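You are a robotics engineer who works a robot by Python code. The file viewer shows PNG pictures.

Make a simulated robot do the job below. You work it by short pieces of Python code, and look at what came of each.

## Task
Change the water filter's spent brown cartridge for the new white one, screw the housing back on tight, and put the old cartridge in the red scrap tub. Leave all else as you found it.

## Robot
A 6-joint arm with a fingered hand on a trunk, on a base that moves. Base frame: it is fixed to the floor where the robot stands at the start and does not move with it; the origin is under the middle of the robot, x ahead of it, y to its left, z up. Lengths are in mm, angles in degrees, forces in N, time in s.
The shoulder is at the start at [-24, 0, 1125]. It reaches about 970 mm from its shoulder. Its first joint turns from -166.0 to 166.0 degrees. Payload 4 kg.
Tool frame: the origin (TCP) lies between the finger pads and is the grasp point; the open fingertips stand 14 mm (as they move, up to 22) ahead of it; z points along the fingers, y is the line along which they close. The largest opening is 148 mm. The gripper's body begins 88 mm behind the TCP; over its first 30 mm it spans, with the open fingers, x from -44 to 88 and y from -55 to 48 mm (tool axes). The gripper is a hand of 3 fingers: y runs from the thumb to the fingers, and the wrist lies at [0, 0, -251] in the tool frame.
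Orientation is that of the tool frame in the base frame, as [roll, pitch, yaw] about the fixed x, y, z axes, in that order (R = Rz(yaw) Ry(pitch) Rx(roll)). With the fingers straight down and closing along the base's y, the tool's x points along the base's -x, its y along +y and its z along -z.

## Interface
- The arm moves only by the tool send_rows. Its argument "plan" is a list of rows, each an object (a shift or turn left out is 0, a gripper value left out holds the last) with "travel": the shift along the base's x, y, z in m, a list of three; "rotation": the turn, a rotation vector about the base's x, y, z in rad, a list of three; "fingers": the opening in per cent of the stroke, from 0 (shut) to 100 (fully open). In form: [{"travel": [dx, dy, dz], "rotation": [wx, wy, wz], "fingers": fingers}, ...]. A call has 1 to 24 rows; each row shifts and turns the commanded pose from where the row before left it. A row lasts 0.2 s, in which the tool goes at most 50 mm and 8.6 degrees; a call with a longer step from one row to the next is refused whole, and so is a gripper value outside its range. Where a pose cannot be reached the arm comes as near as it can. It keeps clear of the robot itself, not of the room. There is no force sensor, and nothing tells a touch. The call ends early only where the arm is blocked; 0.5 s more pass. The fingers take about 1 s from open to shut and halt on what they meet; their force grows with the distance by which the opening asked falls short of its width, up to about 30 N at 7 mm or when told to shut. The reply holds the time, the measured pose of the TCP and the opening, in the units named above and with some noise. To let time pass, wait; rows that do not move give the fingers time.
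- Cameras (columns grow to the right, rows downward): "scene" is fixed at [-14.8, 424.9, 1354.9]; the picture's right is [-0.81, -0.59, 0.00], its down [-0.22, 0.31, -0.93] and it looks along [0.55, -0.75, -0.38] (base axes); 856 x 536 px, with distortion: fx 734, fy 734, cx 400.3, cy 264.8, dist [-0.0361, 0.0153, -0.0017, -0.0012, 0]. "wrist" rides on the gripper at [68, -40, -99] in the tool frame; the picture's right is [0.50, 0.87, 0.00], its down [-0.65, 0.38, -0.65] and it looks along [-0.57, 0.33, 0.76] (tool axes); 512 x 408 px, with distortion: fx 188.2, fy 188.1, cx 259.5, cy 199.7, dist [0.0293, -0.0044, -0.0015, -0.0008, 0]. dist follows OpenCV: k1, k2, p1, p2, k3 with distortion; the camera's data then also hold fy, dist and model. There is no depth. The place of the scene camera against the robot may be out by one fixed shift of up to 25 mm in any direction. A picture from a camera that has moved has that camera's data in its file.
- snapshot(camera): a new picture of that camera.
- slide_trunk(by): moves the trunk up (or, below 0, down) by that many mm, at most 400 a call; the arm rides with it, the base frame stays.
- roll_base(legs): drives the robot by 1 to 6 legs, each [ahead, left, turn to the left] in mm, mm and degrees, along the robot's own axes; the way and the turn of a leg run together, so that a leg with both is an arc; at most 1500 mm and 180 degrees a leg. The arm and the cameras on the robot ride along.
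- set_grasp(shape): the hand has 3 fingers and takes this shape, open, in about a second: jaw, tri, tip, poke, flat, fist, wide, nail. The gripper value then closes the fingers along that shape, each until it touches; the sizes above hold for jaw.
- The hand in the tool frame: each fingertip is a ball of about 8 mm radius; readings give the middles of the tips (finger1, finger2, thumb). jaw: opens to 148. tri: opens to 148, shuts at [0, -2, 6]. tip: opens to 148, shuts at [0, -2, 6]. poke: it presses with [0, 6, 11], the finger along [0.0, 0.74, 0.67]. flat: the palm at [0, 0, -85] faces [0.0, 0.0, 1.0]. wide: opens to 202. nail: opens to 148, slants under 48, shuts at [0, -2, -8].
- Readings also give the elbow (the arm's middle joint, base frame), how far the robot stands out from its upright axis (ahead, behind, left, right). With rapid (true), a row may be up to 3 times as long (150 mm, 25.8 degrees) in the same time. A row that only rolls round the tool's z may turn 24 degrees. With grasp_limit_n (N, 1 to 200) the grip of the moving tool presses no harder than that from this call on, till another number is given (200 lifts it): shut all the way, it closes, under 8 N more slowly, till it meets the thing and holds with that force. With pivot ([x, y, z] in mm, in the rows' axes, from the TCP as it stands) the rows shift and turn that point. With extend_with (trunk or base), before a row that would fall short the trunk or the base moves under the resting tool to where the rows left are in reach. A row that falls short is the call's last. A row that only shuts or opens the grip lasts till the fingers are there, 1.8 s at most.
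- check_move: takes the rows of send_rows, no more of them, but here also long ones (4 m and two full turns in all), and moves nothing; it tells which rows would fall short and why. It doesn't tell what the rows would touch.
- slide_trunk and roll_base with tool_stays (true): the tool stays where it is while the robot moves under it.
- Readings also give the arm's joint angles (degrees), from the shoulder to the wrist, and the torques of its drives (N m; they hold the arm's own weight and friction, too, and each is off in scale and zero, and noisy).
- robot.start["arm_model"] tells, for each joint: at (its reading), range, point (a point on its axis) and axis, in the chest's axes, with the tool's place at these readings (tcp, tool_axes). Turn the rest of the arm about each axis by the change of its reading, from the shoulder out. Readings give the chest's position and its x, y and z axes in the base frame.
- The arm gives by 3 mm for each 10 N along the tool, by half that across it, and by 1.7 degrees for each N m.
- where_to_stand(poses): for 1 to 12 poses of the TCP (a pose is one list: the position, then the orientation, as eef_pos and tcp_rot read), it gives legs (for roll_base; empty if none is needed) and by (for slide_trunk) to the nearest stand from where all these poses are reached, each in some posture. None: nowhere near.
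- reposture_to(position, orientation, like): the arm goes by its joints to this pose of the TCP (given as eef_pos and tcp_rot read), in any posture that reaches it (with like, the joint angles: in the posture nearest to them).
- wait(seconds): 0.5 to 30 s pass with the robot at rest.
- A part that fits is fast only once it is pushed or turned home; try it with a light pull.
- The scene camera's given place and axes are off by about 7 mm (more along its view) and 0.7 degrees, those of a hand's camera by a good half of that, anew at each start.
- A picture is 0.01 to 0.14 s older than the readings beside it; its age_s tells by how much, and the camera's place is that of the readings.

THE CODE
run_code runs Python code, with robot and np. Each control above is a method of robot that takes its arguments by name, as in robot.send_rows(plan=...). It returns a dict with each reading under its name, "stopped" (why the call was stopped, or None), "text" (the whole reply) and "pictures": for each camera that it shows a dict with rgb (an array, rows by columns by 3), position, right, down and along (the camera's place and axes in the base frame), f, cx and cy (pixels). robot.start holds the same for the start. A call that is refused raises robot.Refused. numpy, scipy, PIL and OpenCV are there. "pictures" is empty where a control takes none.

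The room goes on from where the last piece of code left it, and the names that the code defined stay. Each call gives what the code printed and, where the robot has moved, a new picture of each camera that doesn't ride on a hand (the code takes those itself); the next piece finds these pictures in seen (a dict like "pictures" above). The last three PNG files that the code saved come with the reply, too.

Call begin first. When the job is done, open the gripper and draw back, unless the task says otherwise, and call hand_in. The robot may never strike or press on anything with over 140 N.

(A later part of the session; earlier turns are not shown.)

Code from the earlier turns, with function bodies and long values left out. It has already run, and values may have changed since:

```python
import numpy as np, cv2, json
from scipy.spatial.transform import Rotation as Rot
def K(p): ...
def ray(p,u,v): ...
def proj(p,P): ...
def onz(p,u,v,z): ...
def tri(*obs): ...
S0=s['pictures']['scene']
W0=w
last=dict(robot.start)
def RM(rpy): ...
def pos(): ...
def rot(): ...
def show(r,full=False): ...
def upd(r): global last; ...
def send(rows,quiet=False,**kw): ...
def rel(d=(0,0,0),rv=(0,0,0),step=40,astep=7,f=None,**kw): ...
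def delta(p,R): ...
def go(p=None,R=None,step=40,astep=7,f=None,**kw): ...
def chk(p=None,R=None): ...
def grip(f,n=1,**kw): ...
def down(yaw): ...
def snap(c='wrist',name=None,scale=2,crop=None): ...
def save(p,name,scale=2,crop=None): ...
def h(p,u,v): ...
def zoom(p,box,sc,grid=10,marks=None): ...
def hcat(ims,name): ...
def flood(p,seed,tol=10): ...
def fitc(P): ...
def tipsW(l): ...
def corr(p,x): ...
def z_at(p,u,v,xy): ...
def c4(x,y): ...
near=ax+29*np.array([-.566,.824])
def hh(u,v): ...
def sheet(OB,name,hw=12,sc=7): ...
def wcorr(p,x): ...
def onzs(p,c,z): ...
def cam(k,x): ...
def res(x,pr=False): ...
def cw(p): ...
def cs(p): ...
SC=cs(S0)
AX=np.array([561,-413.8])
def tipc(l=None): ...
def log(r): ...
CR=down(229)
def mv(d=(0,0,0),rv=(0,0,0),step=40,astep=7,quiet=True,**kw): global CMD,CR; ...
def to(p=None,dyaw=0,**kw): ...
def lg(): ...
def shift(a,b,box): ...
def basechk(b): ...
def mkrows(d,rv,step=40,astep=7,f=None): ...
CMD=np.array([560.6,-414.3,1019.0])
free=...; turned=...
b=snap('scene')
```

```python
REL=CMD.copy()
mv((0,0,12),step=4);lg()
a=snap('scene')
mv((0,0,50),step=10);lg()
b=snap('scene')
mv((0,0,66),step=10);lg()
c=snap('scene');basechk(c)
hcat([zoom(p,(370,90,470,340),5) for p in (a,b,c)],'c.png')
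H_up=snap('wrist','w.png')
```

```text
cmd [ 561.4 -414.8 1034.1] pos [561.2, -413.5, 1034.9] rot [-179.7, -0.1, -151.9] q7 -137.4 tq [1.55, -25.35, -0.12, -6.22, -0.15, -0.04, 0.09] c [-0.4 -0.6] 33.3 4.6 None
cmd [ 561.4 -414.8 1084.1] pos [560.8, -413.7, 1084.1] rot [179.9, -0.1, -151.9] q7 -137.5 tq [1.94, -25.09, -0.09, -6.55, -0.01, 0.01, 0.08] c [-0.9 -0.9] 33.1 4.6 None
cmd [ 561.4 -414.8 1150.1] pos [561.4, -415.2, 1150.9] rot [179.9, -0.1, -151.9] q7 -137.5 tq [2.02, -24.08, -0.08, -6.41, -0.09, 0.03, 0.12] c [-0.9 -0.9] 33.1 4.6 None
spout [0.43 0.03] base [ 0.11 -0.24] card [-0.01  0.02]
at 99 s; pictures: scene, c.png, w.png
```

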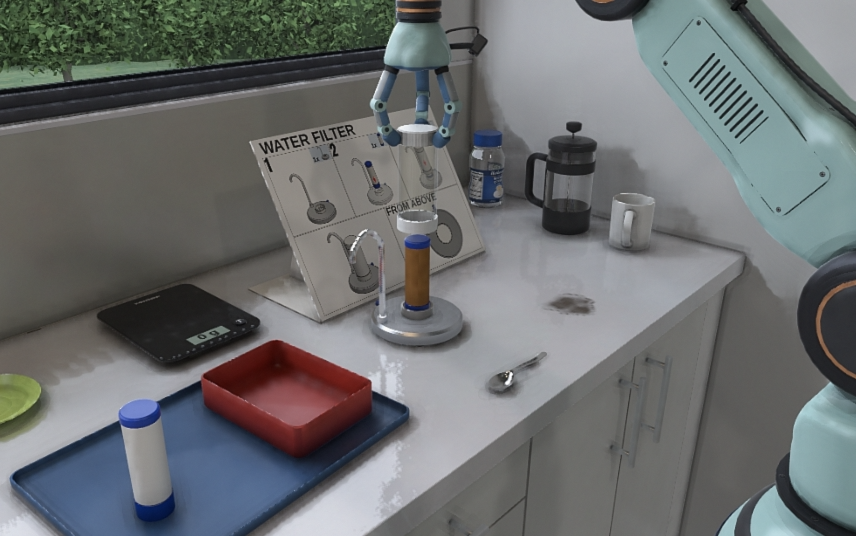

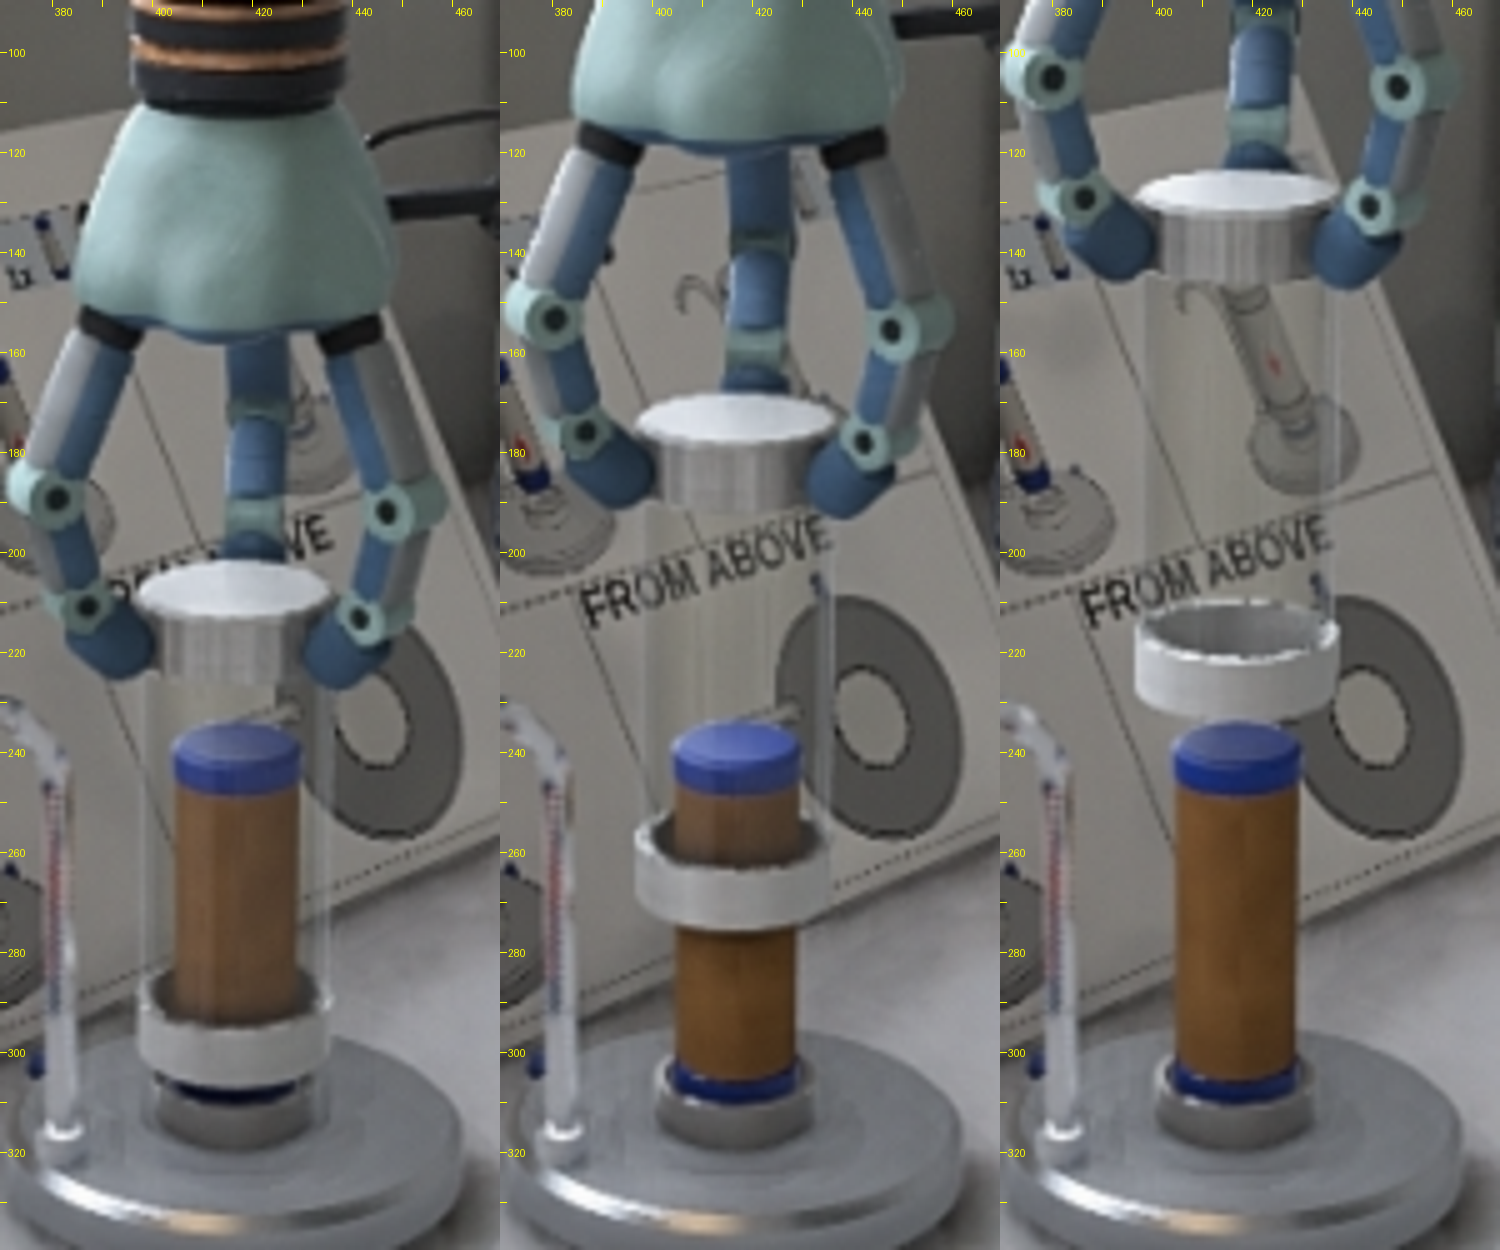

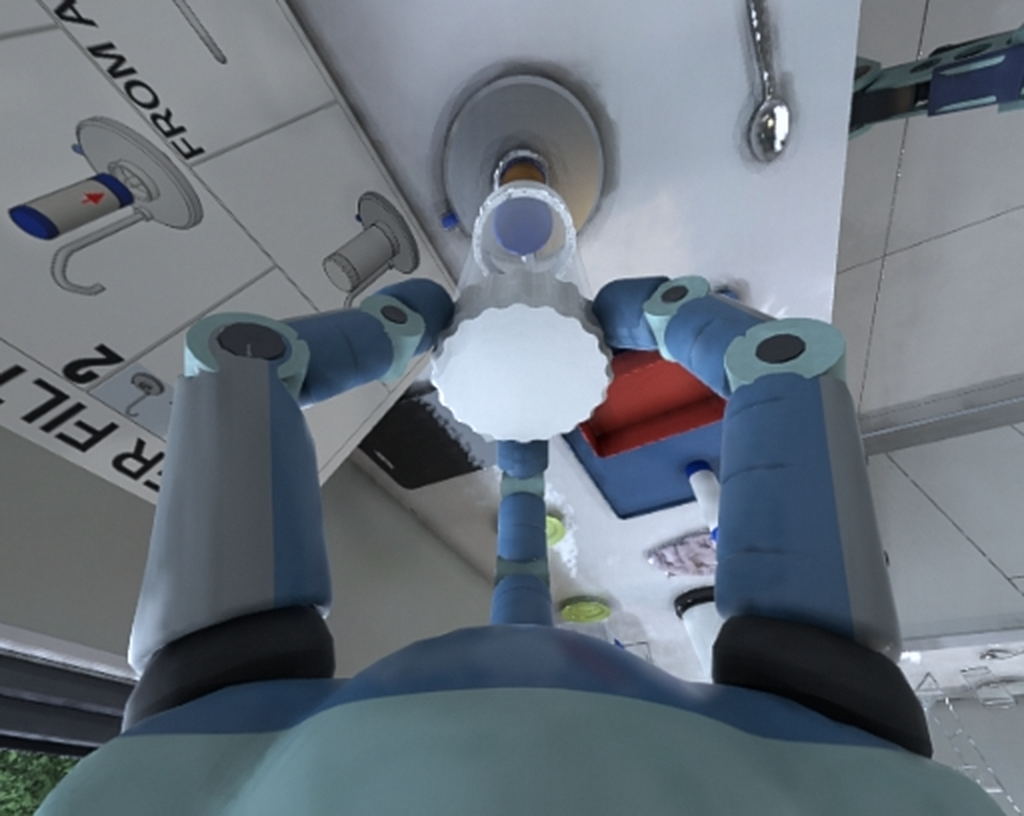

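```python
S_old=c
print('housing bottom',z_at(SC,417,233,near),'cart top',z_at(SC,417,238.3,AX))
HP=np.array([462,-530.])
to([*HP,1150],dyaw=-28,step=25);lg()
to([*HP,1000],step=25);lg()
t0=last['joint torques'][1]
for i in range(14):
    mv((0,0,-1.5));lg()
    if last['joint torques'][1]>t0+1.8: break
b=snap('scene','c.png',4,(430,150,600,380));snap('wrist','w.png');
```

```text
housing bottom [ 544.4 -389.9 1011.9] cart top [ 560.9 -413.8  993.2]
cmd [ 462. -530. 1150.] pos [462.4, -528.4, 1149.3] rot [180.0, 0.0, -179.9] q7 -124.5 tq [2.54, -21.92, -0.19, -6.49, -0.23, 0.05, 0.08] c [-0.9 -0.9] 33.1 4.6 None
cmd [ 462. -530. 1000.] pos [462.3, -530.7, 1000.6] rot [180.0, 0.0, -179.9] q7 -125.1 tq [1.76, -23.82, -0.1, -5.52, -0.22, -0.04, 0.15] c [-0.9 -0.9] 33.1 4.6 None
cmd [ 462.  -530.   998.5] pos [461.9, -529.7, 998.2] rot [180.0, 0.0, -179.9] q7 -125.1 tq [2.45, -23.49, -0.25, -5.57, -0.11, -0.08, 0.11] c [-0.9 -0.9] 33.1 4.6 None
cmd [ 462. -530.  997.] pos [461.3, -530.0, 997.0] rot [180.0, 0.0, -179.9] q7 -125.1 tq [1.99, -23.11, -0.31, -5.92, -0.2, 0.06, 0.16] c [-0.9 -0.9] 33.1 4.6 None
cmd [ 462.  -530.   995.5] pos [462.1, -530.2, 995.3] rot [180.0, 0.0, -179.9] q7 -125.1 tq [2.51, -23.55, -0.15, -5.6, -0.12, -0.04, 0.12] c [-0.9 -0.9] 33.1 4.6 None
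cmd [ 462. -530.  994.] pos [462.7, -530.2, 994.0] rot [180.0, 0.0, -179.9] q7 -125.1 tq [2.52, -23.71, -0.16, -5.54, -0.15, -0.02, 0.13] c [-0.9 -0.9] 33.1 4.6 None
cmd [ 462.  -530.   992.5] pos [461.3, -529.9, 992.7] rot [180.0, 0.0, -179.9] q7 -125.1 tq [2.24, -23.94, -0.13, -5.66, -0.11, -0.07, 0.12] c [-0.3 -0.6] 33.3 4.7 None
cmd [ 462. -530.  991.] pos [461.8, -528.6, 992.6] rot [180.0, 0.0, -179.9] q7 -125.1 tq [2.8, -23.7, -0.14, -5.54, -0.08, -0.1, 0.09] c [-0.3 -0.6] 33.3 4.7 None
cmd [ 462.  -530.   989.5] pos [461.9, -531.0, 990.5] rot [180.0, 0.0, -179.9] q7 -125.1 tq [2.43, -23.62, -0.19, -5.51, -0.11, -0.04, 0.13] c [-0.3 -0.6] 33.3 4.7 None
cmd [ 462. -530.  988.] pos [462.0, -530.9, 990.2] rot [-179.9, 0.0, -179.9] q7 -125.1 tq [2.58, -23.43, -0.15, -5.52, -0.11, -0.04, 0.11] c [-0.3 -0.6] 33.3 4.7 None
cmd [ 462.  -530.   986.5] pos [461.0, -529.9, 988.8] rot [-179.9, 0.0, -179.9] q7 -125.1 tq [2.18, -20.15, -0.24, -4.21, -0.37, -0.13, 0.17] c [-0.3 -0.6] 33.3 4.7 None
at 108 s; pictures: scene, c.png, w.png
```

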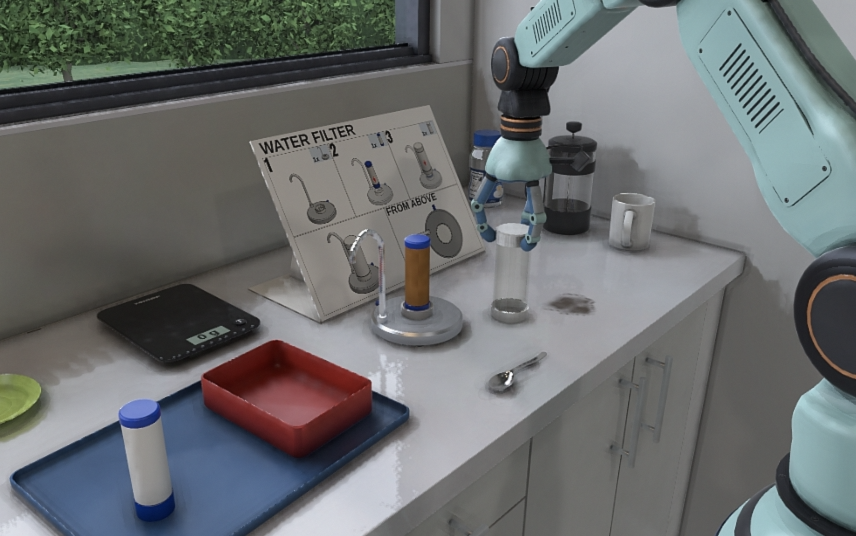

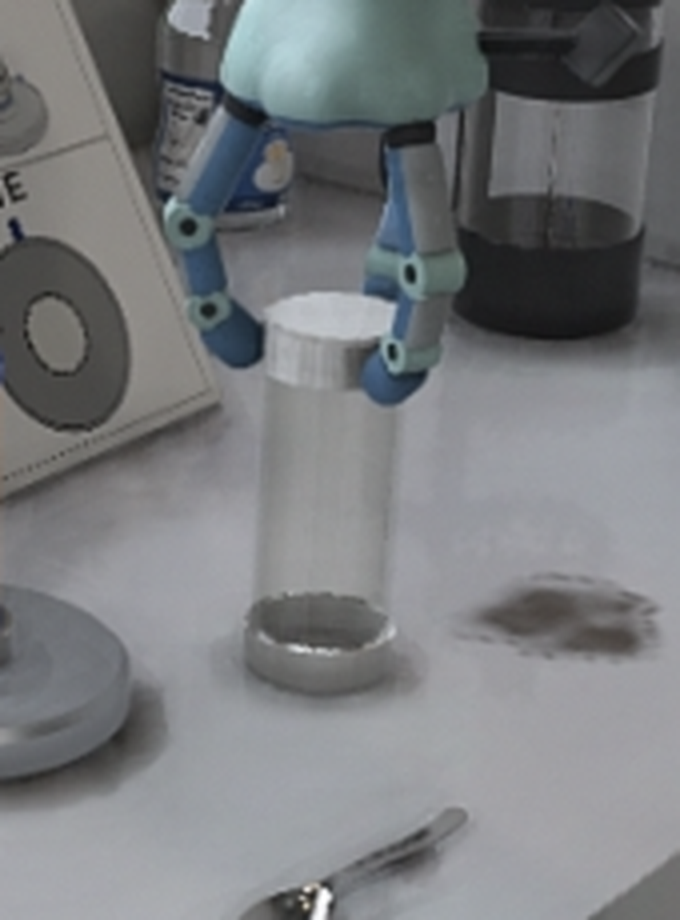

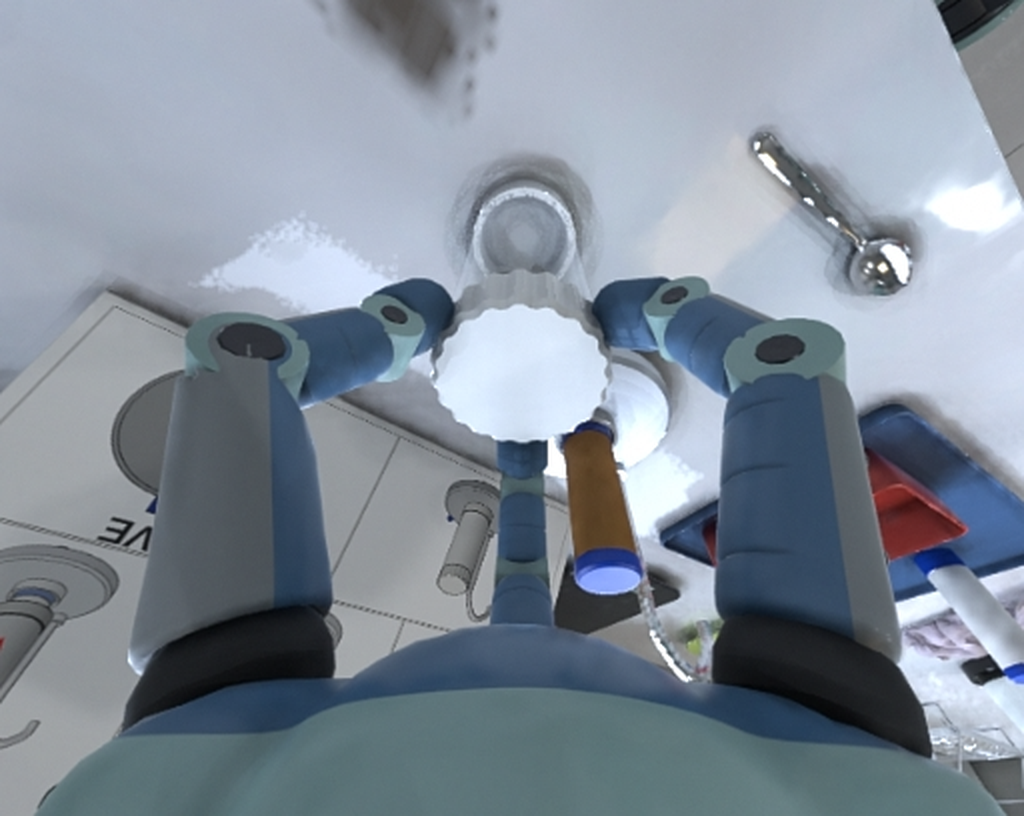

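```python
mv((0,0,1.0));lg()
HZ=CMD.copy()
grip(40,quiet=True);lg()
grip(50,quiet=True);lg()
mv((0,0,30),step=10);mv((0,0,50),step=25)
to([561.2,-414.5,1067],dyaw=-28,step=25);lg()
grip(40,quiet=True)
to([561.2,-414.5,1020],step=20);lg()
b=snap('scene','c.png',4,(330,130,560,360));O1=snap('wrist','w.png');
```

```text
cmd [ 462.  -530.   987.5] pos [461.0, -529.8, 989.0] rot [-179.9, 0.0, -179.9] q7 -125.1 tq [2.76, -23.01, -0.34, -5.52, -0.21, -0.02, 0.1] c [-0.7 -0.8] 33.2 4.8 None
cmd [ 462.  -530.   987.5] pos [461.0, -529.8, 989.0] rot [180.0, 0.0, -179.9] q7 -125.1 tq [2.94, -22.09, -0.02, -5.16, -0.25, -0.1, 0.08] c [-0.7 -0.2] 36.5 5.4 None
cmd [ 462.  -530.   987.5] pos [461.0, -529.9, 988.8] rot [-179.9, 0.0, -179.9] q7 -125.1 tq [2.43, -23.22, -0.11, -5.37, -0.14, -0.01, 0.15] c [-0.4  0.4] 45.3 5.3 None
cmd [ 561.2 -414.5 1067. ] pos [562.6, -415.7, 1067.3] rot [-179.9, 0.1, 151.8] q7 -81.3 tq [2.36, -24.31, -0.3, -5.62, -0.05, -0.09, 0.06] c [ 0.3 -0.3] 45.1 5.7 None
cmd [ 561.2 -414.5 1020. ] pos [561.6, -414.5, 1020.7] rot [-179.9, 0.1, 152.0] q7 -81.5 tq [1.46, -24.93, -0.13, -5.51, -0.12, -0.04, 0.13] c [0.2 0.3] 37.1 5.9 None
at 115 s; pictures: scene, c.png, w.png
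```

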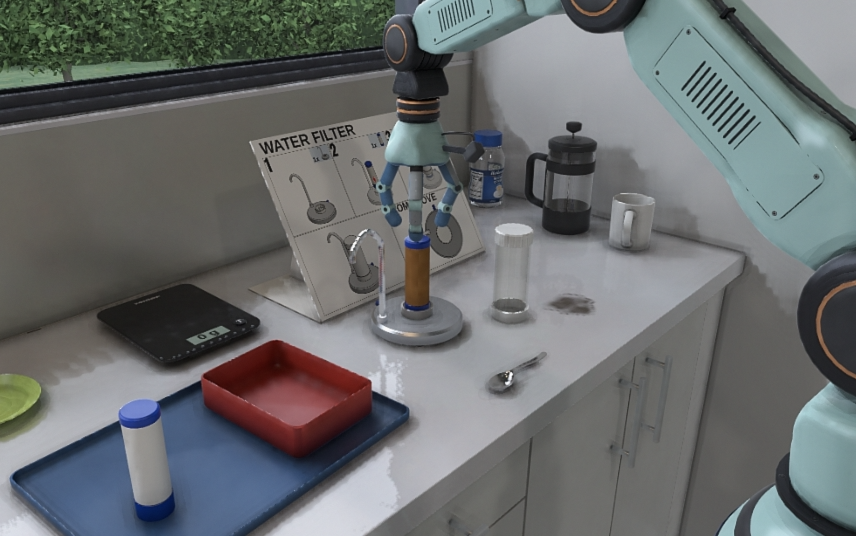

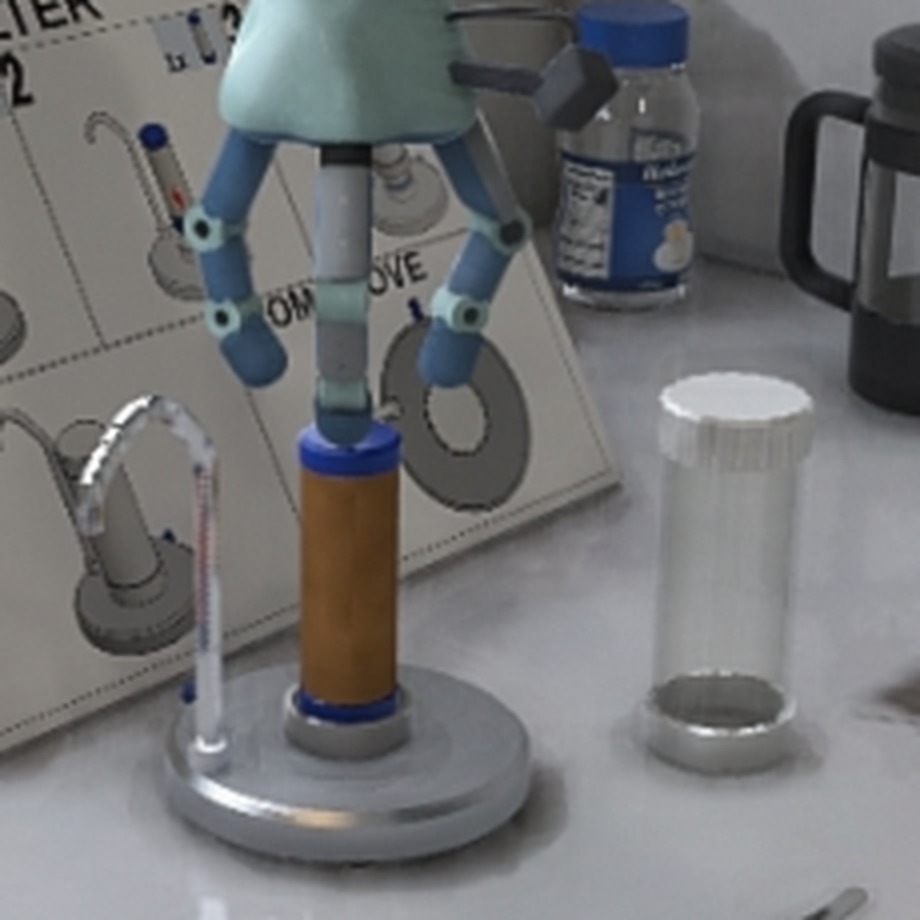

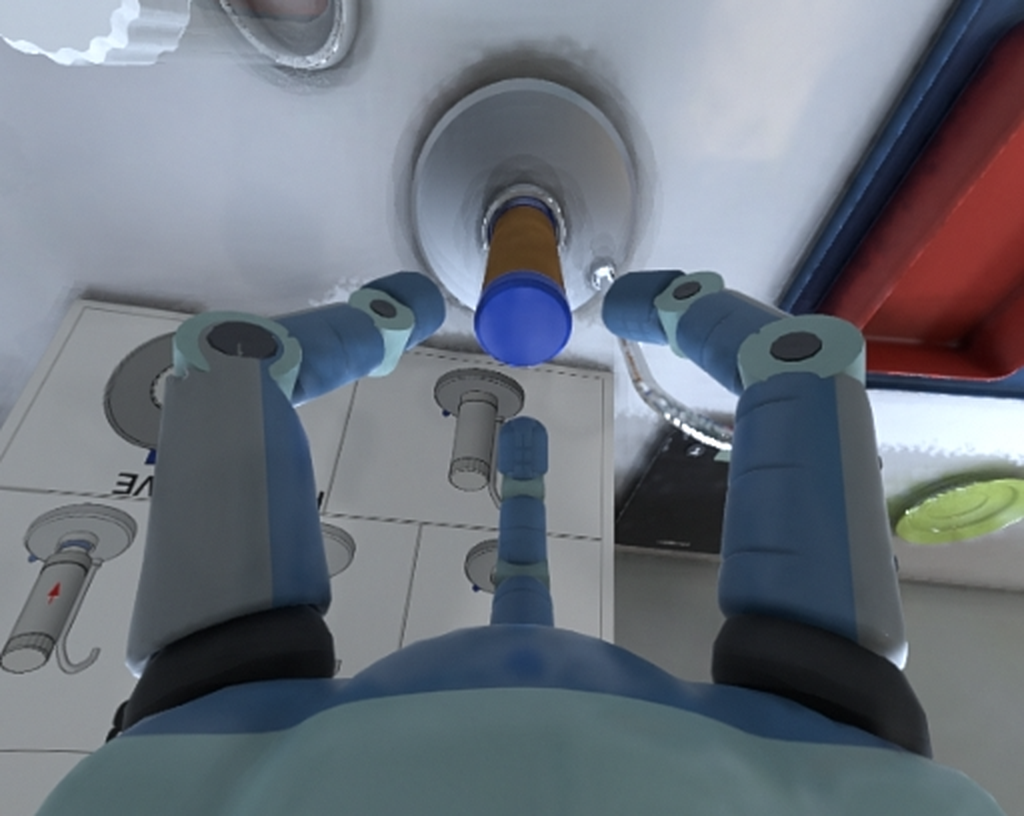

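```python
to([561.2,-414.5,983],step=12);lg()
O2=snap('wrist')
grip(0,quiet=True,grasp_limit_n=6);lg();tipc()
grip(0,2,quiet=True,grasp_limit_n=20);lg();tipc()
O3=snap('wrist','w.png');S_oldgrip=snap('scene')
CG=CMD.copy()
for i in range(6):
    mv((0,0,1.5));lg()
    if last['joint torques'][1]<-33: break
b=snap('scene');basechk(b)
hcat([zoom(p,(370,170,470,350),6) for p in (S_oldgrip,b)],'c.png')
```

```text
cmd [ 561.2 -414.5  983. ] pos [562.7, -413.5, 982.6] rot [-179.9, 0.1, 152.0] q7 -81.4 tq [1.46, -24.81, -0.35, -5.85, -0.15, -0.04, 0.13] c [0.2 0.3] 37.1 5.9 None
cmd [ 561.2 -414.5  983. ] pos [562.6, -413.7, 982.9] rot [-179.9, 0.1, 152.0] q7 -81.4 tq [1.45, -24.43, -0.14, -5.58, -0.08, 0.06, 0.16] c [ 0.2 -0.7] 24.1 6.0 None
   tips [[20.2, 12.8, 5.3], [-19.5, 13.1, 6.3], [-0.2, -24.8, 6.3]] centre tool [ 0.2 -0.7] r 24.1 world [ 562.1 -414.2  976.9]
cmd [ 561.2 -414.5  983. ] pos [562.7, -413.8, 982.5] rot [179.9, 0.1, 151.9] q7 -81.4 tq [1.41, -25.37, -0.32, -5.44, -0.07, 0.03, 0.04] c [-0.1 -0.8] 23.2 5.5 None
   tips [[19.9, 11.0, 4.7], [-19.7, 11.8, 5.7], [-0.2, -24.0, 6.1]] centre tool [-0.1 -0.8] r 23.2 world [ 562.5 -414.5  977. ]
cmd [ 561.2 -414.5  984.5] pos [561.9, -412.8, 984.4] rot [179.9, 0.2, 151.9] q7 -81.4 tq [1.66, -25.65, -0.3, -6.15, -0.08, 0.07, 0.12] c [-0.1 -0.8] 23.2 5.5 None
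cmd [ 561.2 -414.5  986. ] pos [561.8, -413.1, 985.5] rot [179.9, 0.2, 151.9] q7 -81.4 tq [1.64, -25.67, -0.15, -6.0, -0.06, 0.09, 0.14] c [-0.1 -0.8] 23.2 5.5 None
cmd [ 561.2 -414.5  987.5] pos [562.0, -414.3, 987.0] rot [179.9, 0.2, 151.9] q7 -81.4 tq [1.8, -25.98, -0.34, -6.06, -0.04, 0.09, 0.13] c [-0.1 -0.8] 23.2 5.5 None
cmd [ 561.2 -414.5  989. ] pos [562.5, -413.2, 989.1] rot [179.9, 0.1, 151.9] q7 -81.4 tq [1.91, -26.36, -0.32, -6.3, -0.01, 0.05, 0.11] c [-0.1 -0.8] 23.2 5.5 None
cmd [ 561.2 -414.5  990.5] pos [562.5, -414.6, 991.3] rot [179.9, 0.1, 151.9] q7 -81.4 tq [2.0, -25.91, -0.01, -6.07, -0.1, 0.05, 0.09] c [-0.7 -1.1] 22.9 5.5 None
cmd [ 561.2 -414.5  992. ] pos [561.4, -413.7, 991.0] rot [-179.9, 0.2, 151.9] q7 -81.5 tq [1.91, -25.27, -0.42, -5.68, -0.06, 0.01, 0.13] c [-0.7 -1.1] 22.9 5.5 None
spout [0.43 0.03] base [ 0.09 -0.23] card [-0.02  0.  ]
at 122 s; pictures: scene, w.png, c.png
```

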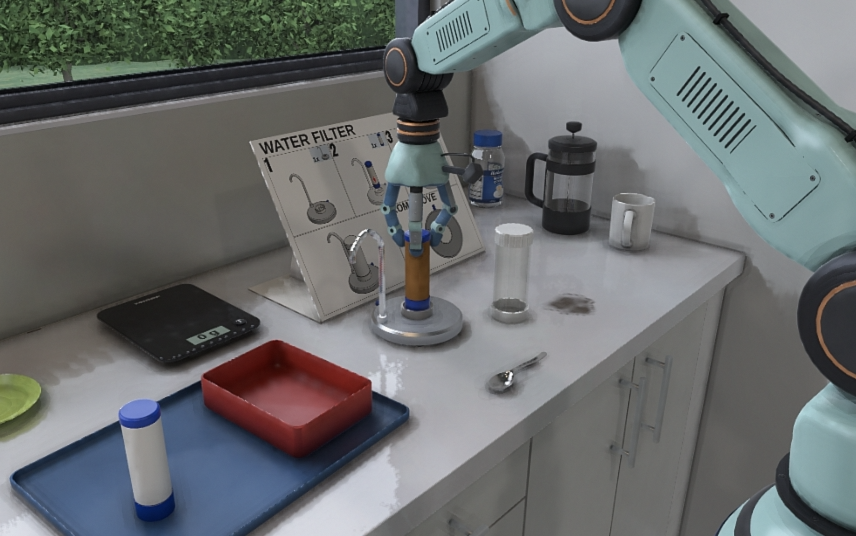

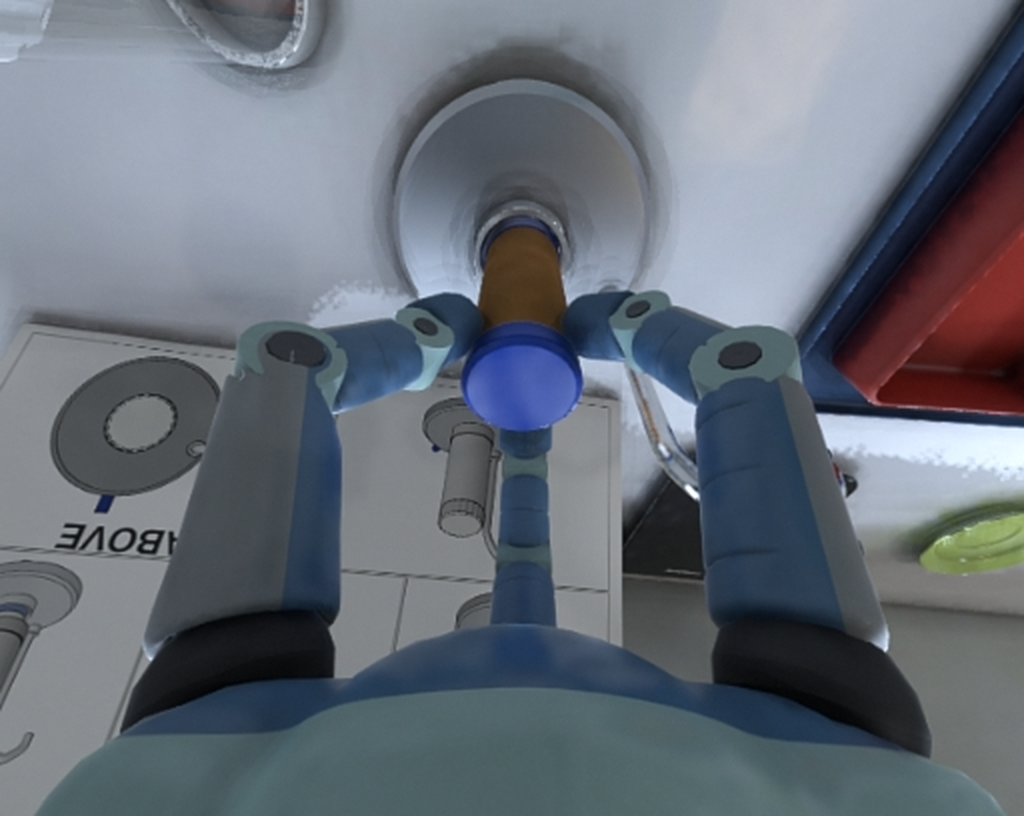

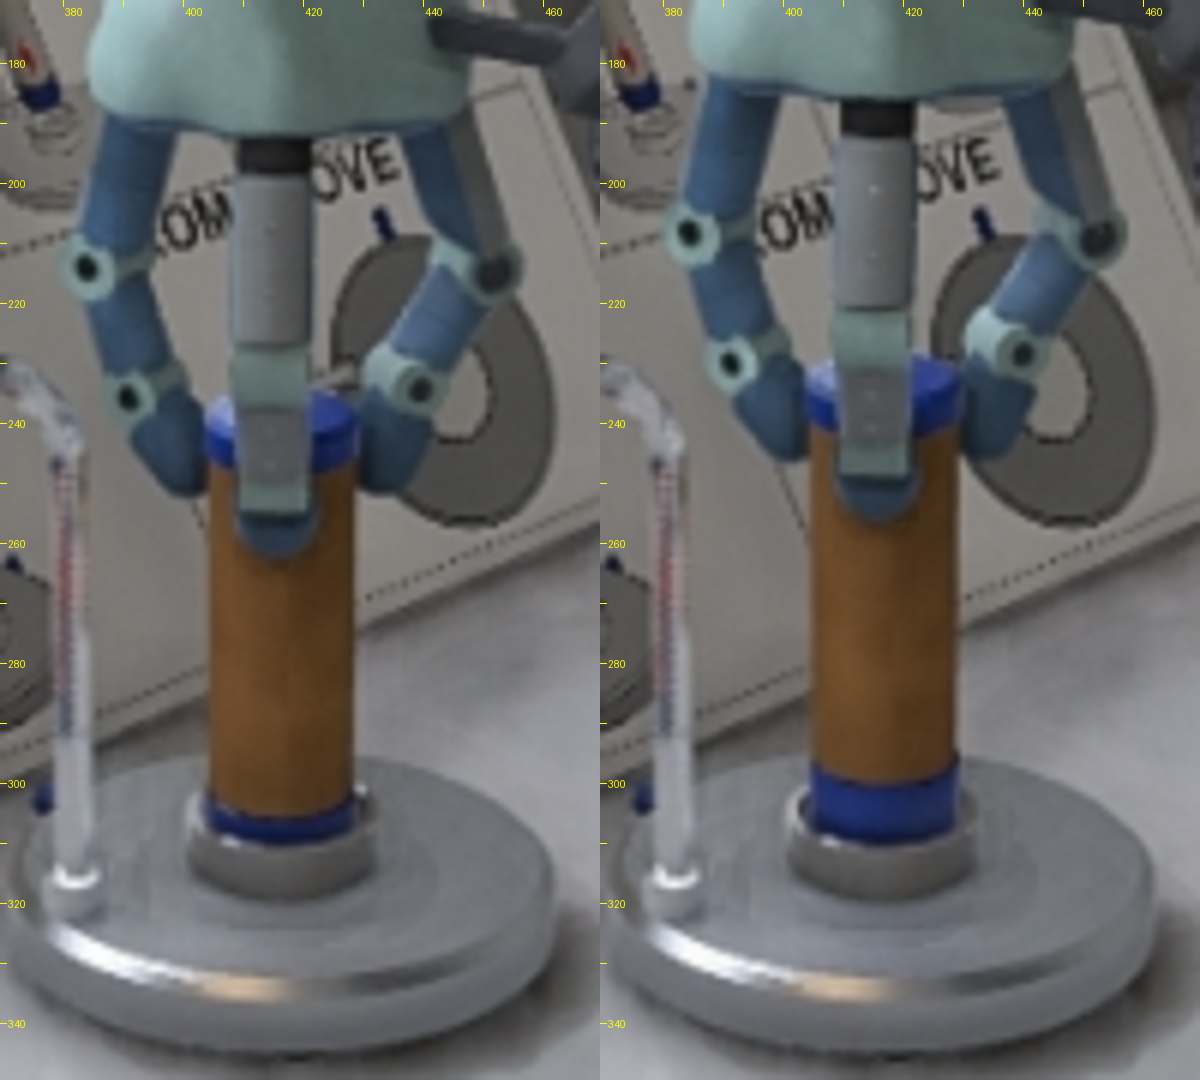

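```python
to([561.2,-414.5,1008],step=4);lg()
S_old25=snap('scene');O25=snap('wrist')
to([561.2,-414.5,1060],step=15)
S_old77=snap('scene')
to([500,-414.5,1150],step=25);lg()
b=snap('scene');O4=snap('wrist','w.png')
hcat([zoom(p,(370,170,470,350),6) for p in (S_old25,S_old77,b)],'c.png')
to([520,-110,1150],step=30);lg()
T1=snap('wrist','w2.png')
```

```text
cmd [ 561.2 -414.5 1008. ] pos [560.5, -413.5, 1009.0] rot [-179.9, 0.2, 151.9] q7 -81.5 tq [1.83, -24.96, 0.0, -6.11, -0.12, 0.03, 0.11] c [-0.7 -1.1] 22.9 5.5 None
cmd [ 500.  -414.5 1150. ] pos [498.6, -412.6, 1151.0] rot [-180.0, 0.1, 152.0] q7 -83.7 tq [1.41, -21.18, -0.38, -6.48, -0.22, 0.07, 0.12] c [-0.7 -1.1] 22.9 5.5 None
cmd [ 520. -110. 1150.] pos [521.6, -109.9, 1152.2] rot [-179.9, 0.2, 151.9] q7 -49.6 tq [0.17, -21.52, -0.38, -6.19, -0.03, -0.05, 0.07] c [-0.7 -1.1] 22.9 5.5 None
at 129 s; pictures: scene, w.png, c.png, w2.png
```

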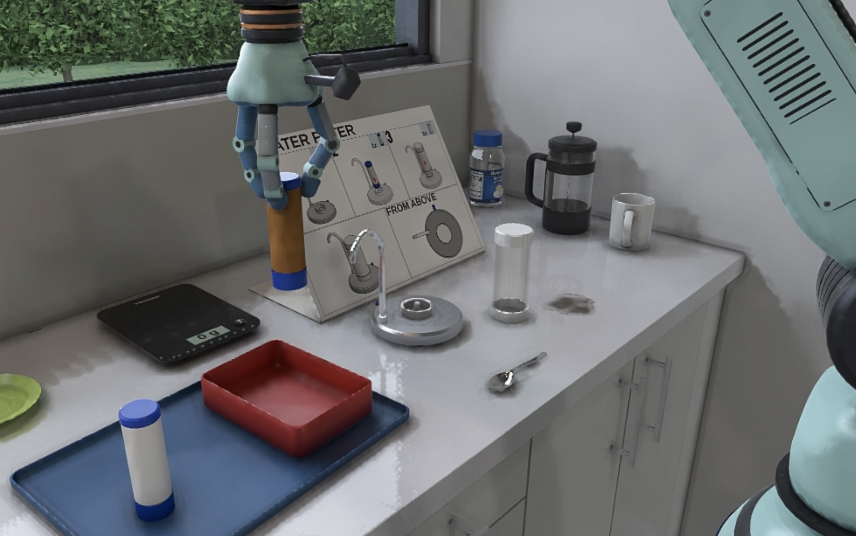

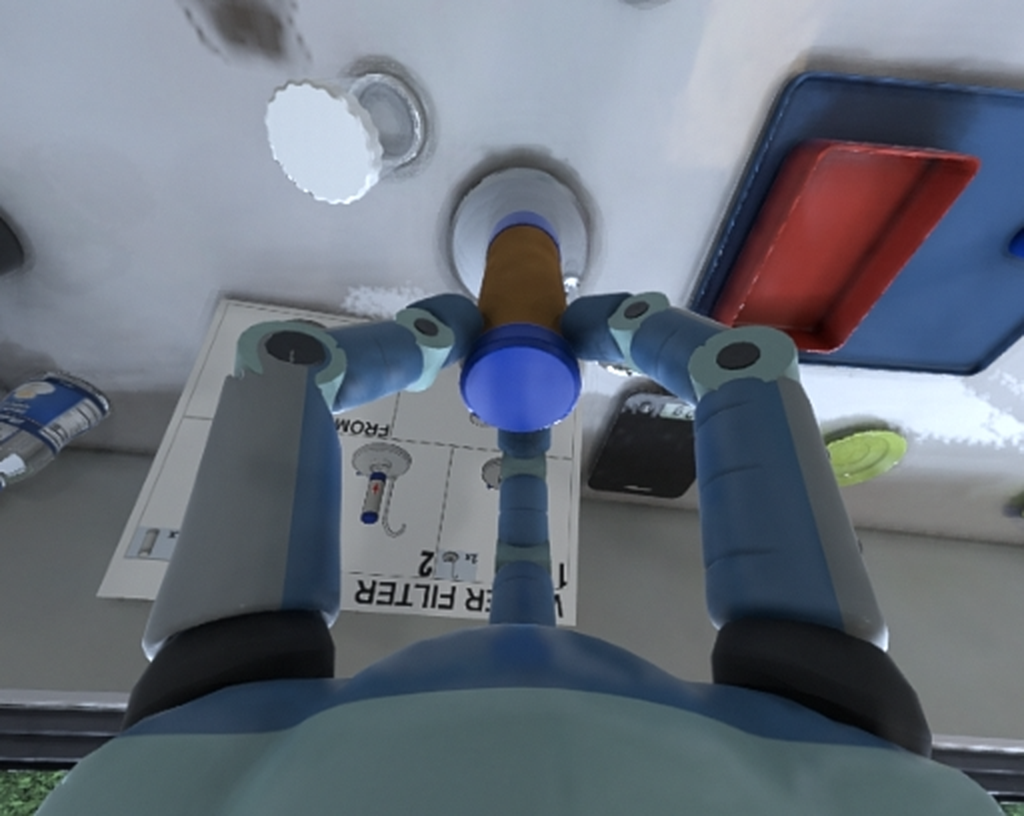

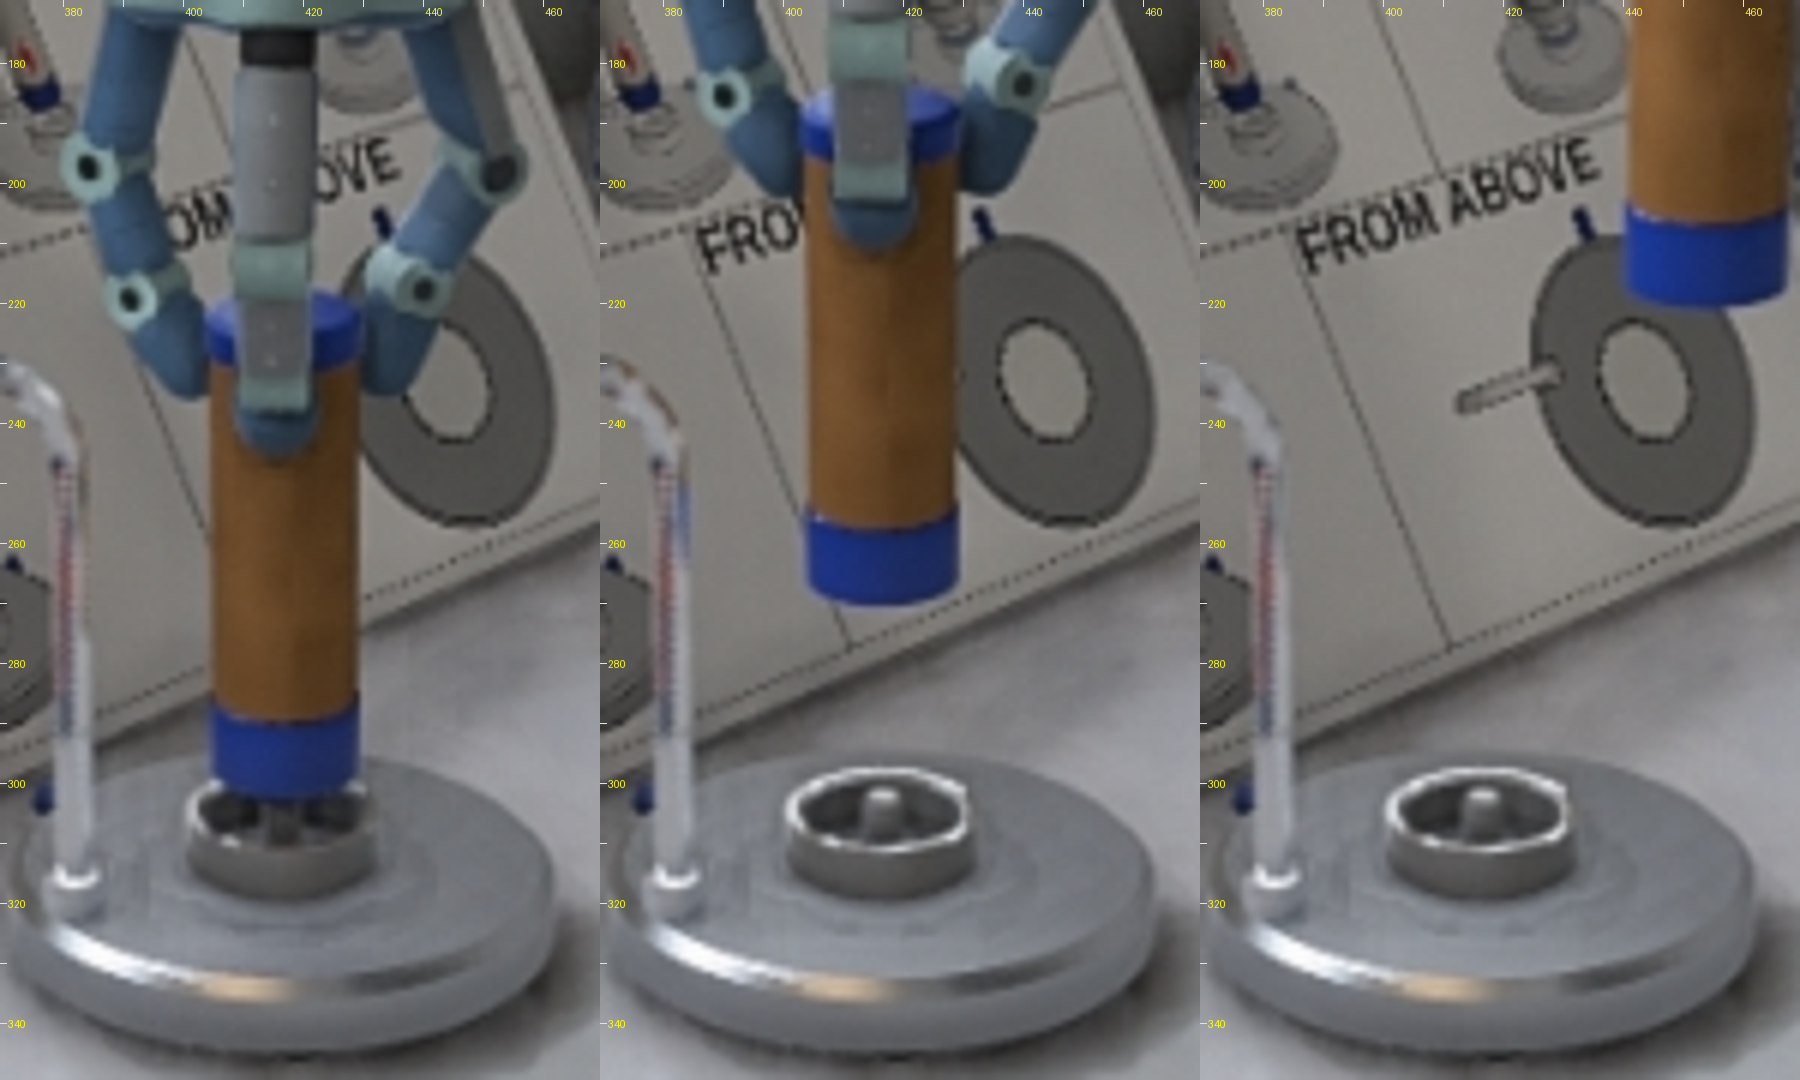

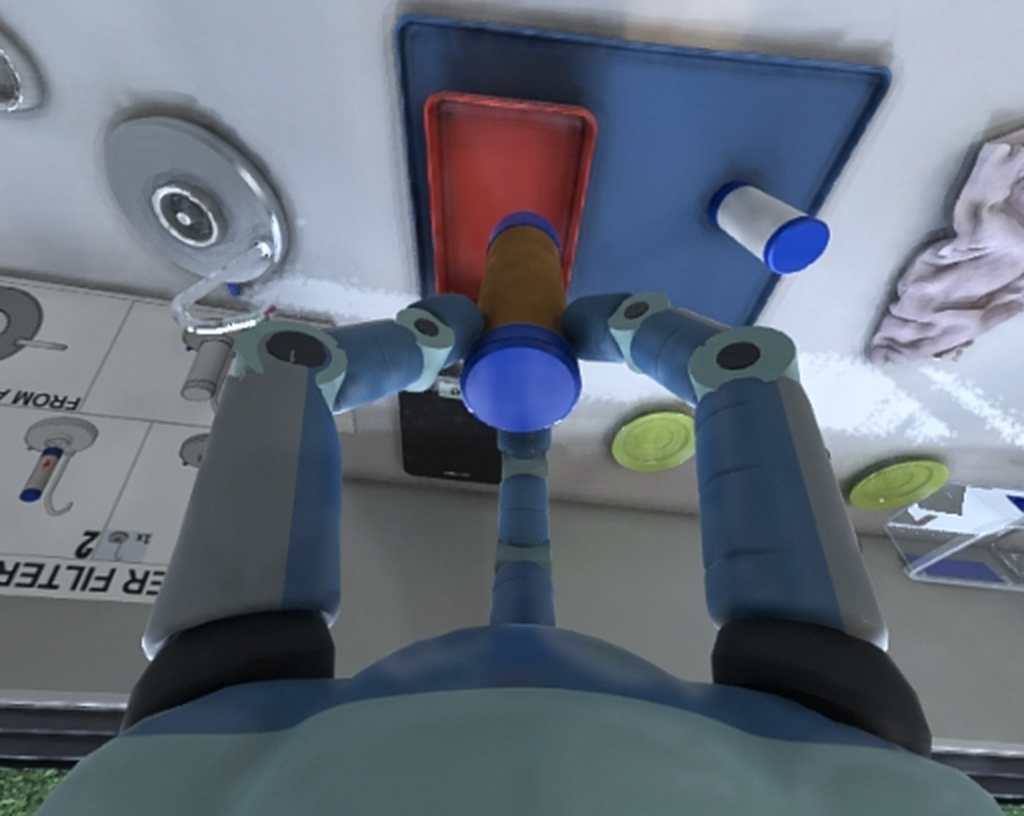

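```python
t1=cw(T1);o4=cw(O4)
print('near right',tri(h(t1,430,93),h(o4,814,141),(SC,371,381)))
print('near left',tri(h(t1,594,111),h(o4,978,160),(SC,297,427)))
print('far left',tri(h(o4,830,351),(SC,202,376)))
for n,(u,v) in dict(fl=(202,376),fr=(276,340),nr=(371,381),nl=(297,427)).items(): print(n,onz(SC,u,v,900).round())
print('tub bottom near left',z_at(SC,297,457,onz(SC,297,427,900)[:2]))
print('new top',tri(h(t1,798,244),(SC,139.5,409),(cw(W0),*hh(671,579))))
print('old bottom',z_at(SC,417,270.3,AX+18*np.array([-.566,.824])),'-> below TCP')
def Rtilt(theta,az,roll):  # theta below horizontal, pointing to azimuth az; roll = yaw of the hand when pointing down relative to az
    return Rot.from_euler('z',az,degrees=True)*Rot.from_euler('y',-(90-theta),degrees=True)*down(roll)
for th in (45,35,28):
  for roll in (30,270):
    R=Rtilt(th,-6,roll); print(th,roll,R.apply([0,0,1]).round(2))
    chk([520,-120,1000],R)
```

```text
near right (array([ 465.2, -184.4,  895. ]), [4.4, 5.2, 5.0])
near left (array([471.7, -60.2, 900. ]), [2.4, 1.7, 1.5])
far left (array([647. , -73.3, 898.7]), [2.0, 2.0])
fl [642. -71. 900.]
fr [ 635. -191.  900.]
nr [ 467. -182.  900.]
nl [474. -61. 900.]
tub bottom near left [475.4 -59.  860.6]
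new top (array([535.1,  83.2, 976.9]), [1.0, 0.6, 1.5])
old bottom [ 550.5 -399.2  950.2] -> below TCP
45 30 [ 0.7  -0.07 -0.71]
would fall short: row 1 (row 1: the arm can't take that pose from this posture; short by 34.0 mm and 30.0 degrees; another posture of the arm reaches the last pose; with extend_with the robot looks for a place from which the rows are in reach)
fingertips at the last pose, as now bent (base frame): [[537.0, -122.0, 1011.0], [512.0, -140.0, 986.0], [516.0, -99.0, 986.0]]
45 270 [ 0.7  -0.07 -0.71]
every row is in reach
fingertips at the last pose, as now bent (base frame): [[512.0, -138.0, 987.0], [516.0, -99.0, 986.0], [539.0, -122.0, 1011.0]]
35 30 [ 0.81 -0.09 -0.57]
would fall short: row 1 (row 1: joint 4 at its end (1 is at the shoulder); short by 39.0 mm and 35.0 degrees; another posture of the arm reaches the last pose; with extend_with the robot looks for a place from which the rows are in reach)
fingertips at the last pose, as now bent (base frame): [[535.0, -121.0, 1014.0], [515.0, -140.0, 986.0], [518.0, -99.0, 985.0]]
35 270 [ 0.81 -0.09 -0.57]
every row is in reach
fingertips at the last pose, as now bent (base frame): [[514.0, -138.0, 987.0], [518.0, -100.0, 985.0], [537.0, -122.0, 1015.0]]
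28 30 [ 0.88 -0.09 -0.47]
would fall short: row 1 (row 1: joint 4 at its end (1 is at the shoulder); short by 42.0 mm and 37.0 degrees; another posture of the arm reaches the last pose; with extend_with the robot looks for a place from which the rows are in reach)
fingertips at the last pose, as now bent (base frame): [[533.0, -121.0, 1016.0], [516.0, -140.0, 986.0], [520.0, -99.0, 985.0]]
28 270 [ 0.88 -0.09 -0.47]
every row is in reach
fingertips at the last pose, as now bent (base frame): [[515.0, -139.0, 986.0], [520.0, -100.0, 985.0], [535.0, -121.0, 1017.0]]
at 129 s; pictures: scene
```

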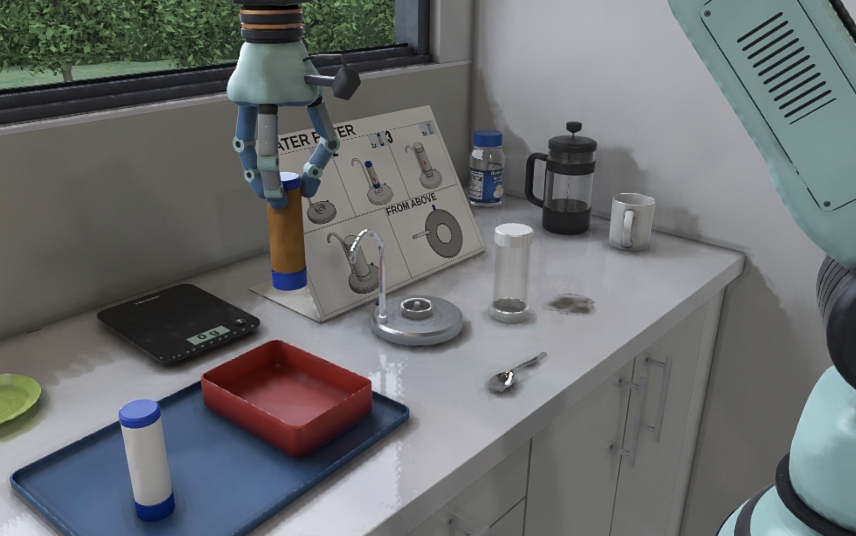

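```python
print(CR.as_euler('xyz',degrees=True))
RT=Rtilt(30,-4.5,270)
def pose(p,R,**kw):
    rv=np.degrees((R*CR.inv()).as_rotvec()); return mv(np.array(p,float)-CMD,rv,**kw)
CR=down(152)
chk([522,-123.5,1010],RT)
pose([522,-123.5,1010],RT,astep=4,step=20);lg();print(last['text'])
chk([522,-123.5,930],RT)
snap('wrist','w.png');
```

```text
[ 1.80000000e+02 -1.27222187e-14  1.51600000e+02]
every row is in reach
fingertips at the last pose, as now bent (base frame): [[518.0, -142.0, 997.0], [521.0, -103.0, 995.0], [537.0, -125.0, 1026.0]]
cmd [ 522.  -123.5 1010. ] pos [521.6, -123.3, 1010.2] rot [-119.9, 0.0, -94.7] q7 -15.7 tq [0.06, -17.27, -0.29, -4.12, -0.3, 0.97, 0.12] c [-0.7 -1.1] 22.9 5.5 None
time: 136.0
eef_pos: [521.6, -123.3, 1010.2]
tcp_rot: [-119.9, 0.0, -94.7]
width: 32.1
shape: tri
fingertips: [[18.8, 11.0, 4.6], [-19.7, 11.8, 5.7], [-0.2, -24.0, 6.1]]
joint angles: [-24.2, 19.2, 0.0, 132.9, -148.2, 42.6, -15.7]
joint torques: [0.06, -17.27, -0.29, -4.12, -0.3, 0.97, 0.12]
elbow: [155.6, -170.4, 1443.0]
joints allow a turn about the tool's z of: [180.0, -150.0]
trunk travel left (down, up): [-275.0, 42.0]
robot x, y, heading: [-11.3, -215.8, -6.3]
stands out: [548.0, 278.0, 361.0, 260.0]
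chest position: [-65.7, -212.6, 1129.0]
chest axes: [[0.9853, -0.1085, -0.1323], [0.1094, 0.994, 0.0], [0.1315, -0.0145, 0.9912]]
every row is in reach
fingertips at the last pose, as now bent (base frame): [[520.0, -142.0, 918.0], [523.0, -103.0, 917.0], [539.0, -125.0, 948.0]]
at 136 s; pictures: scene, w.png
```

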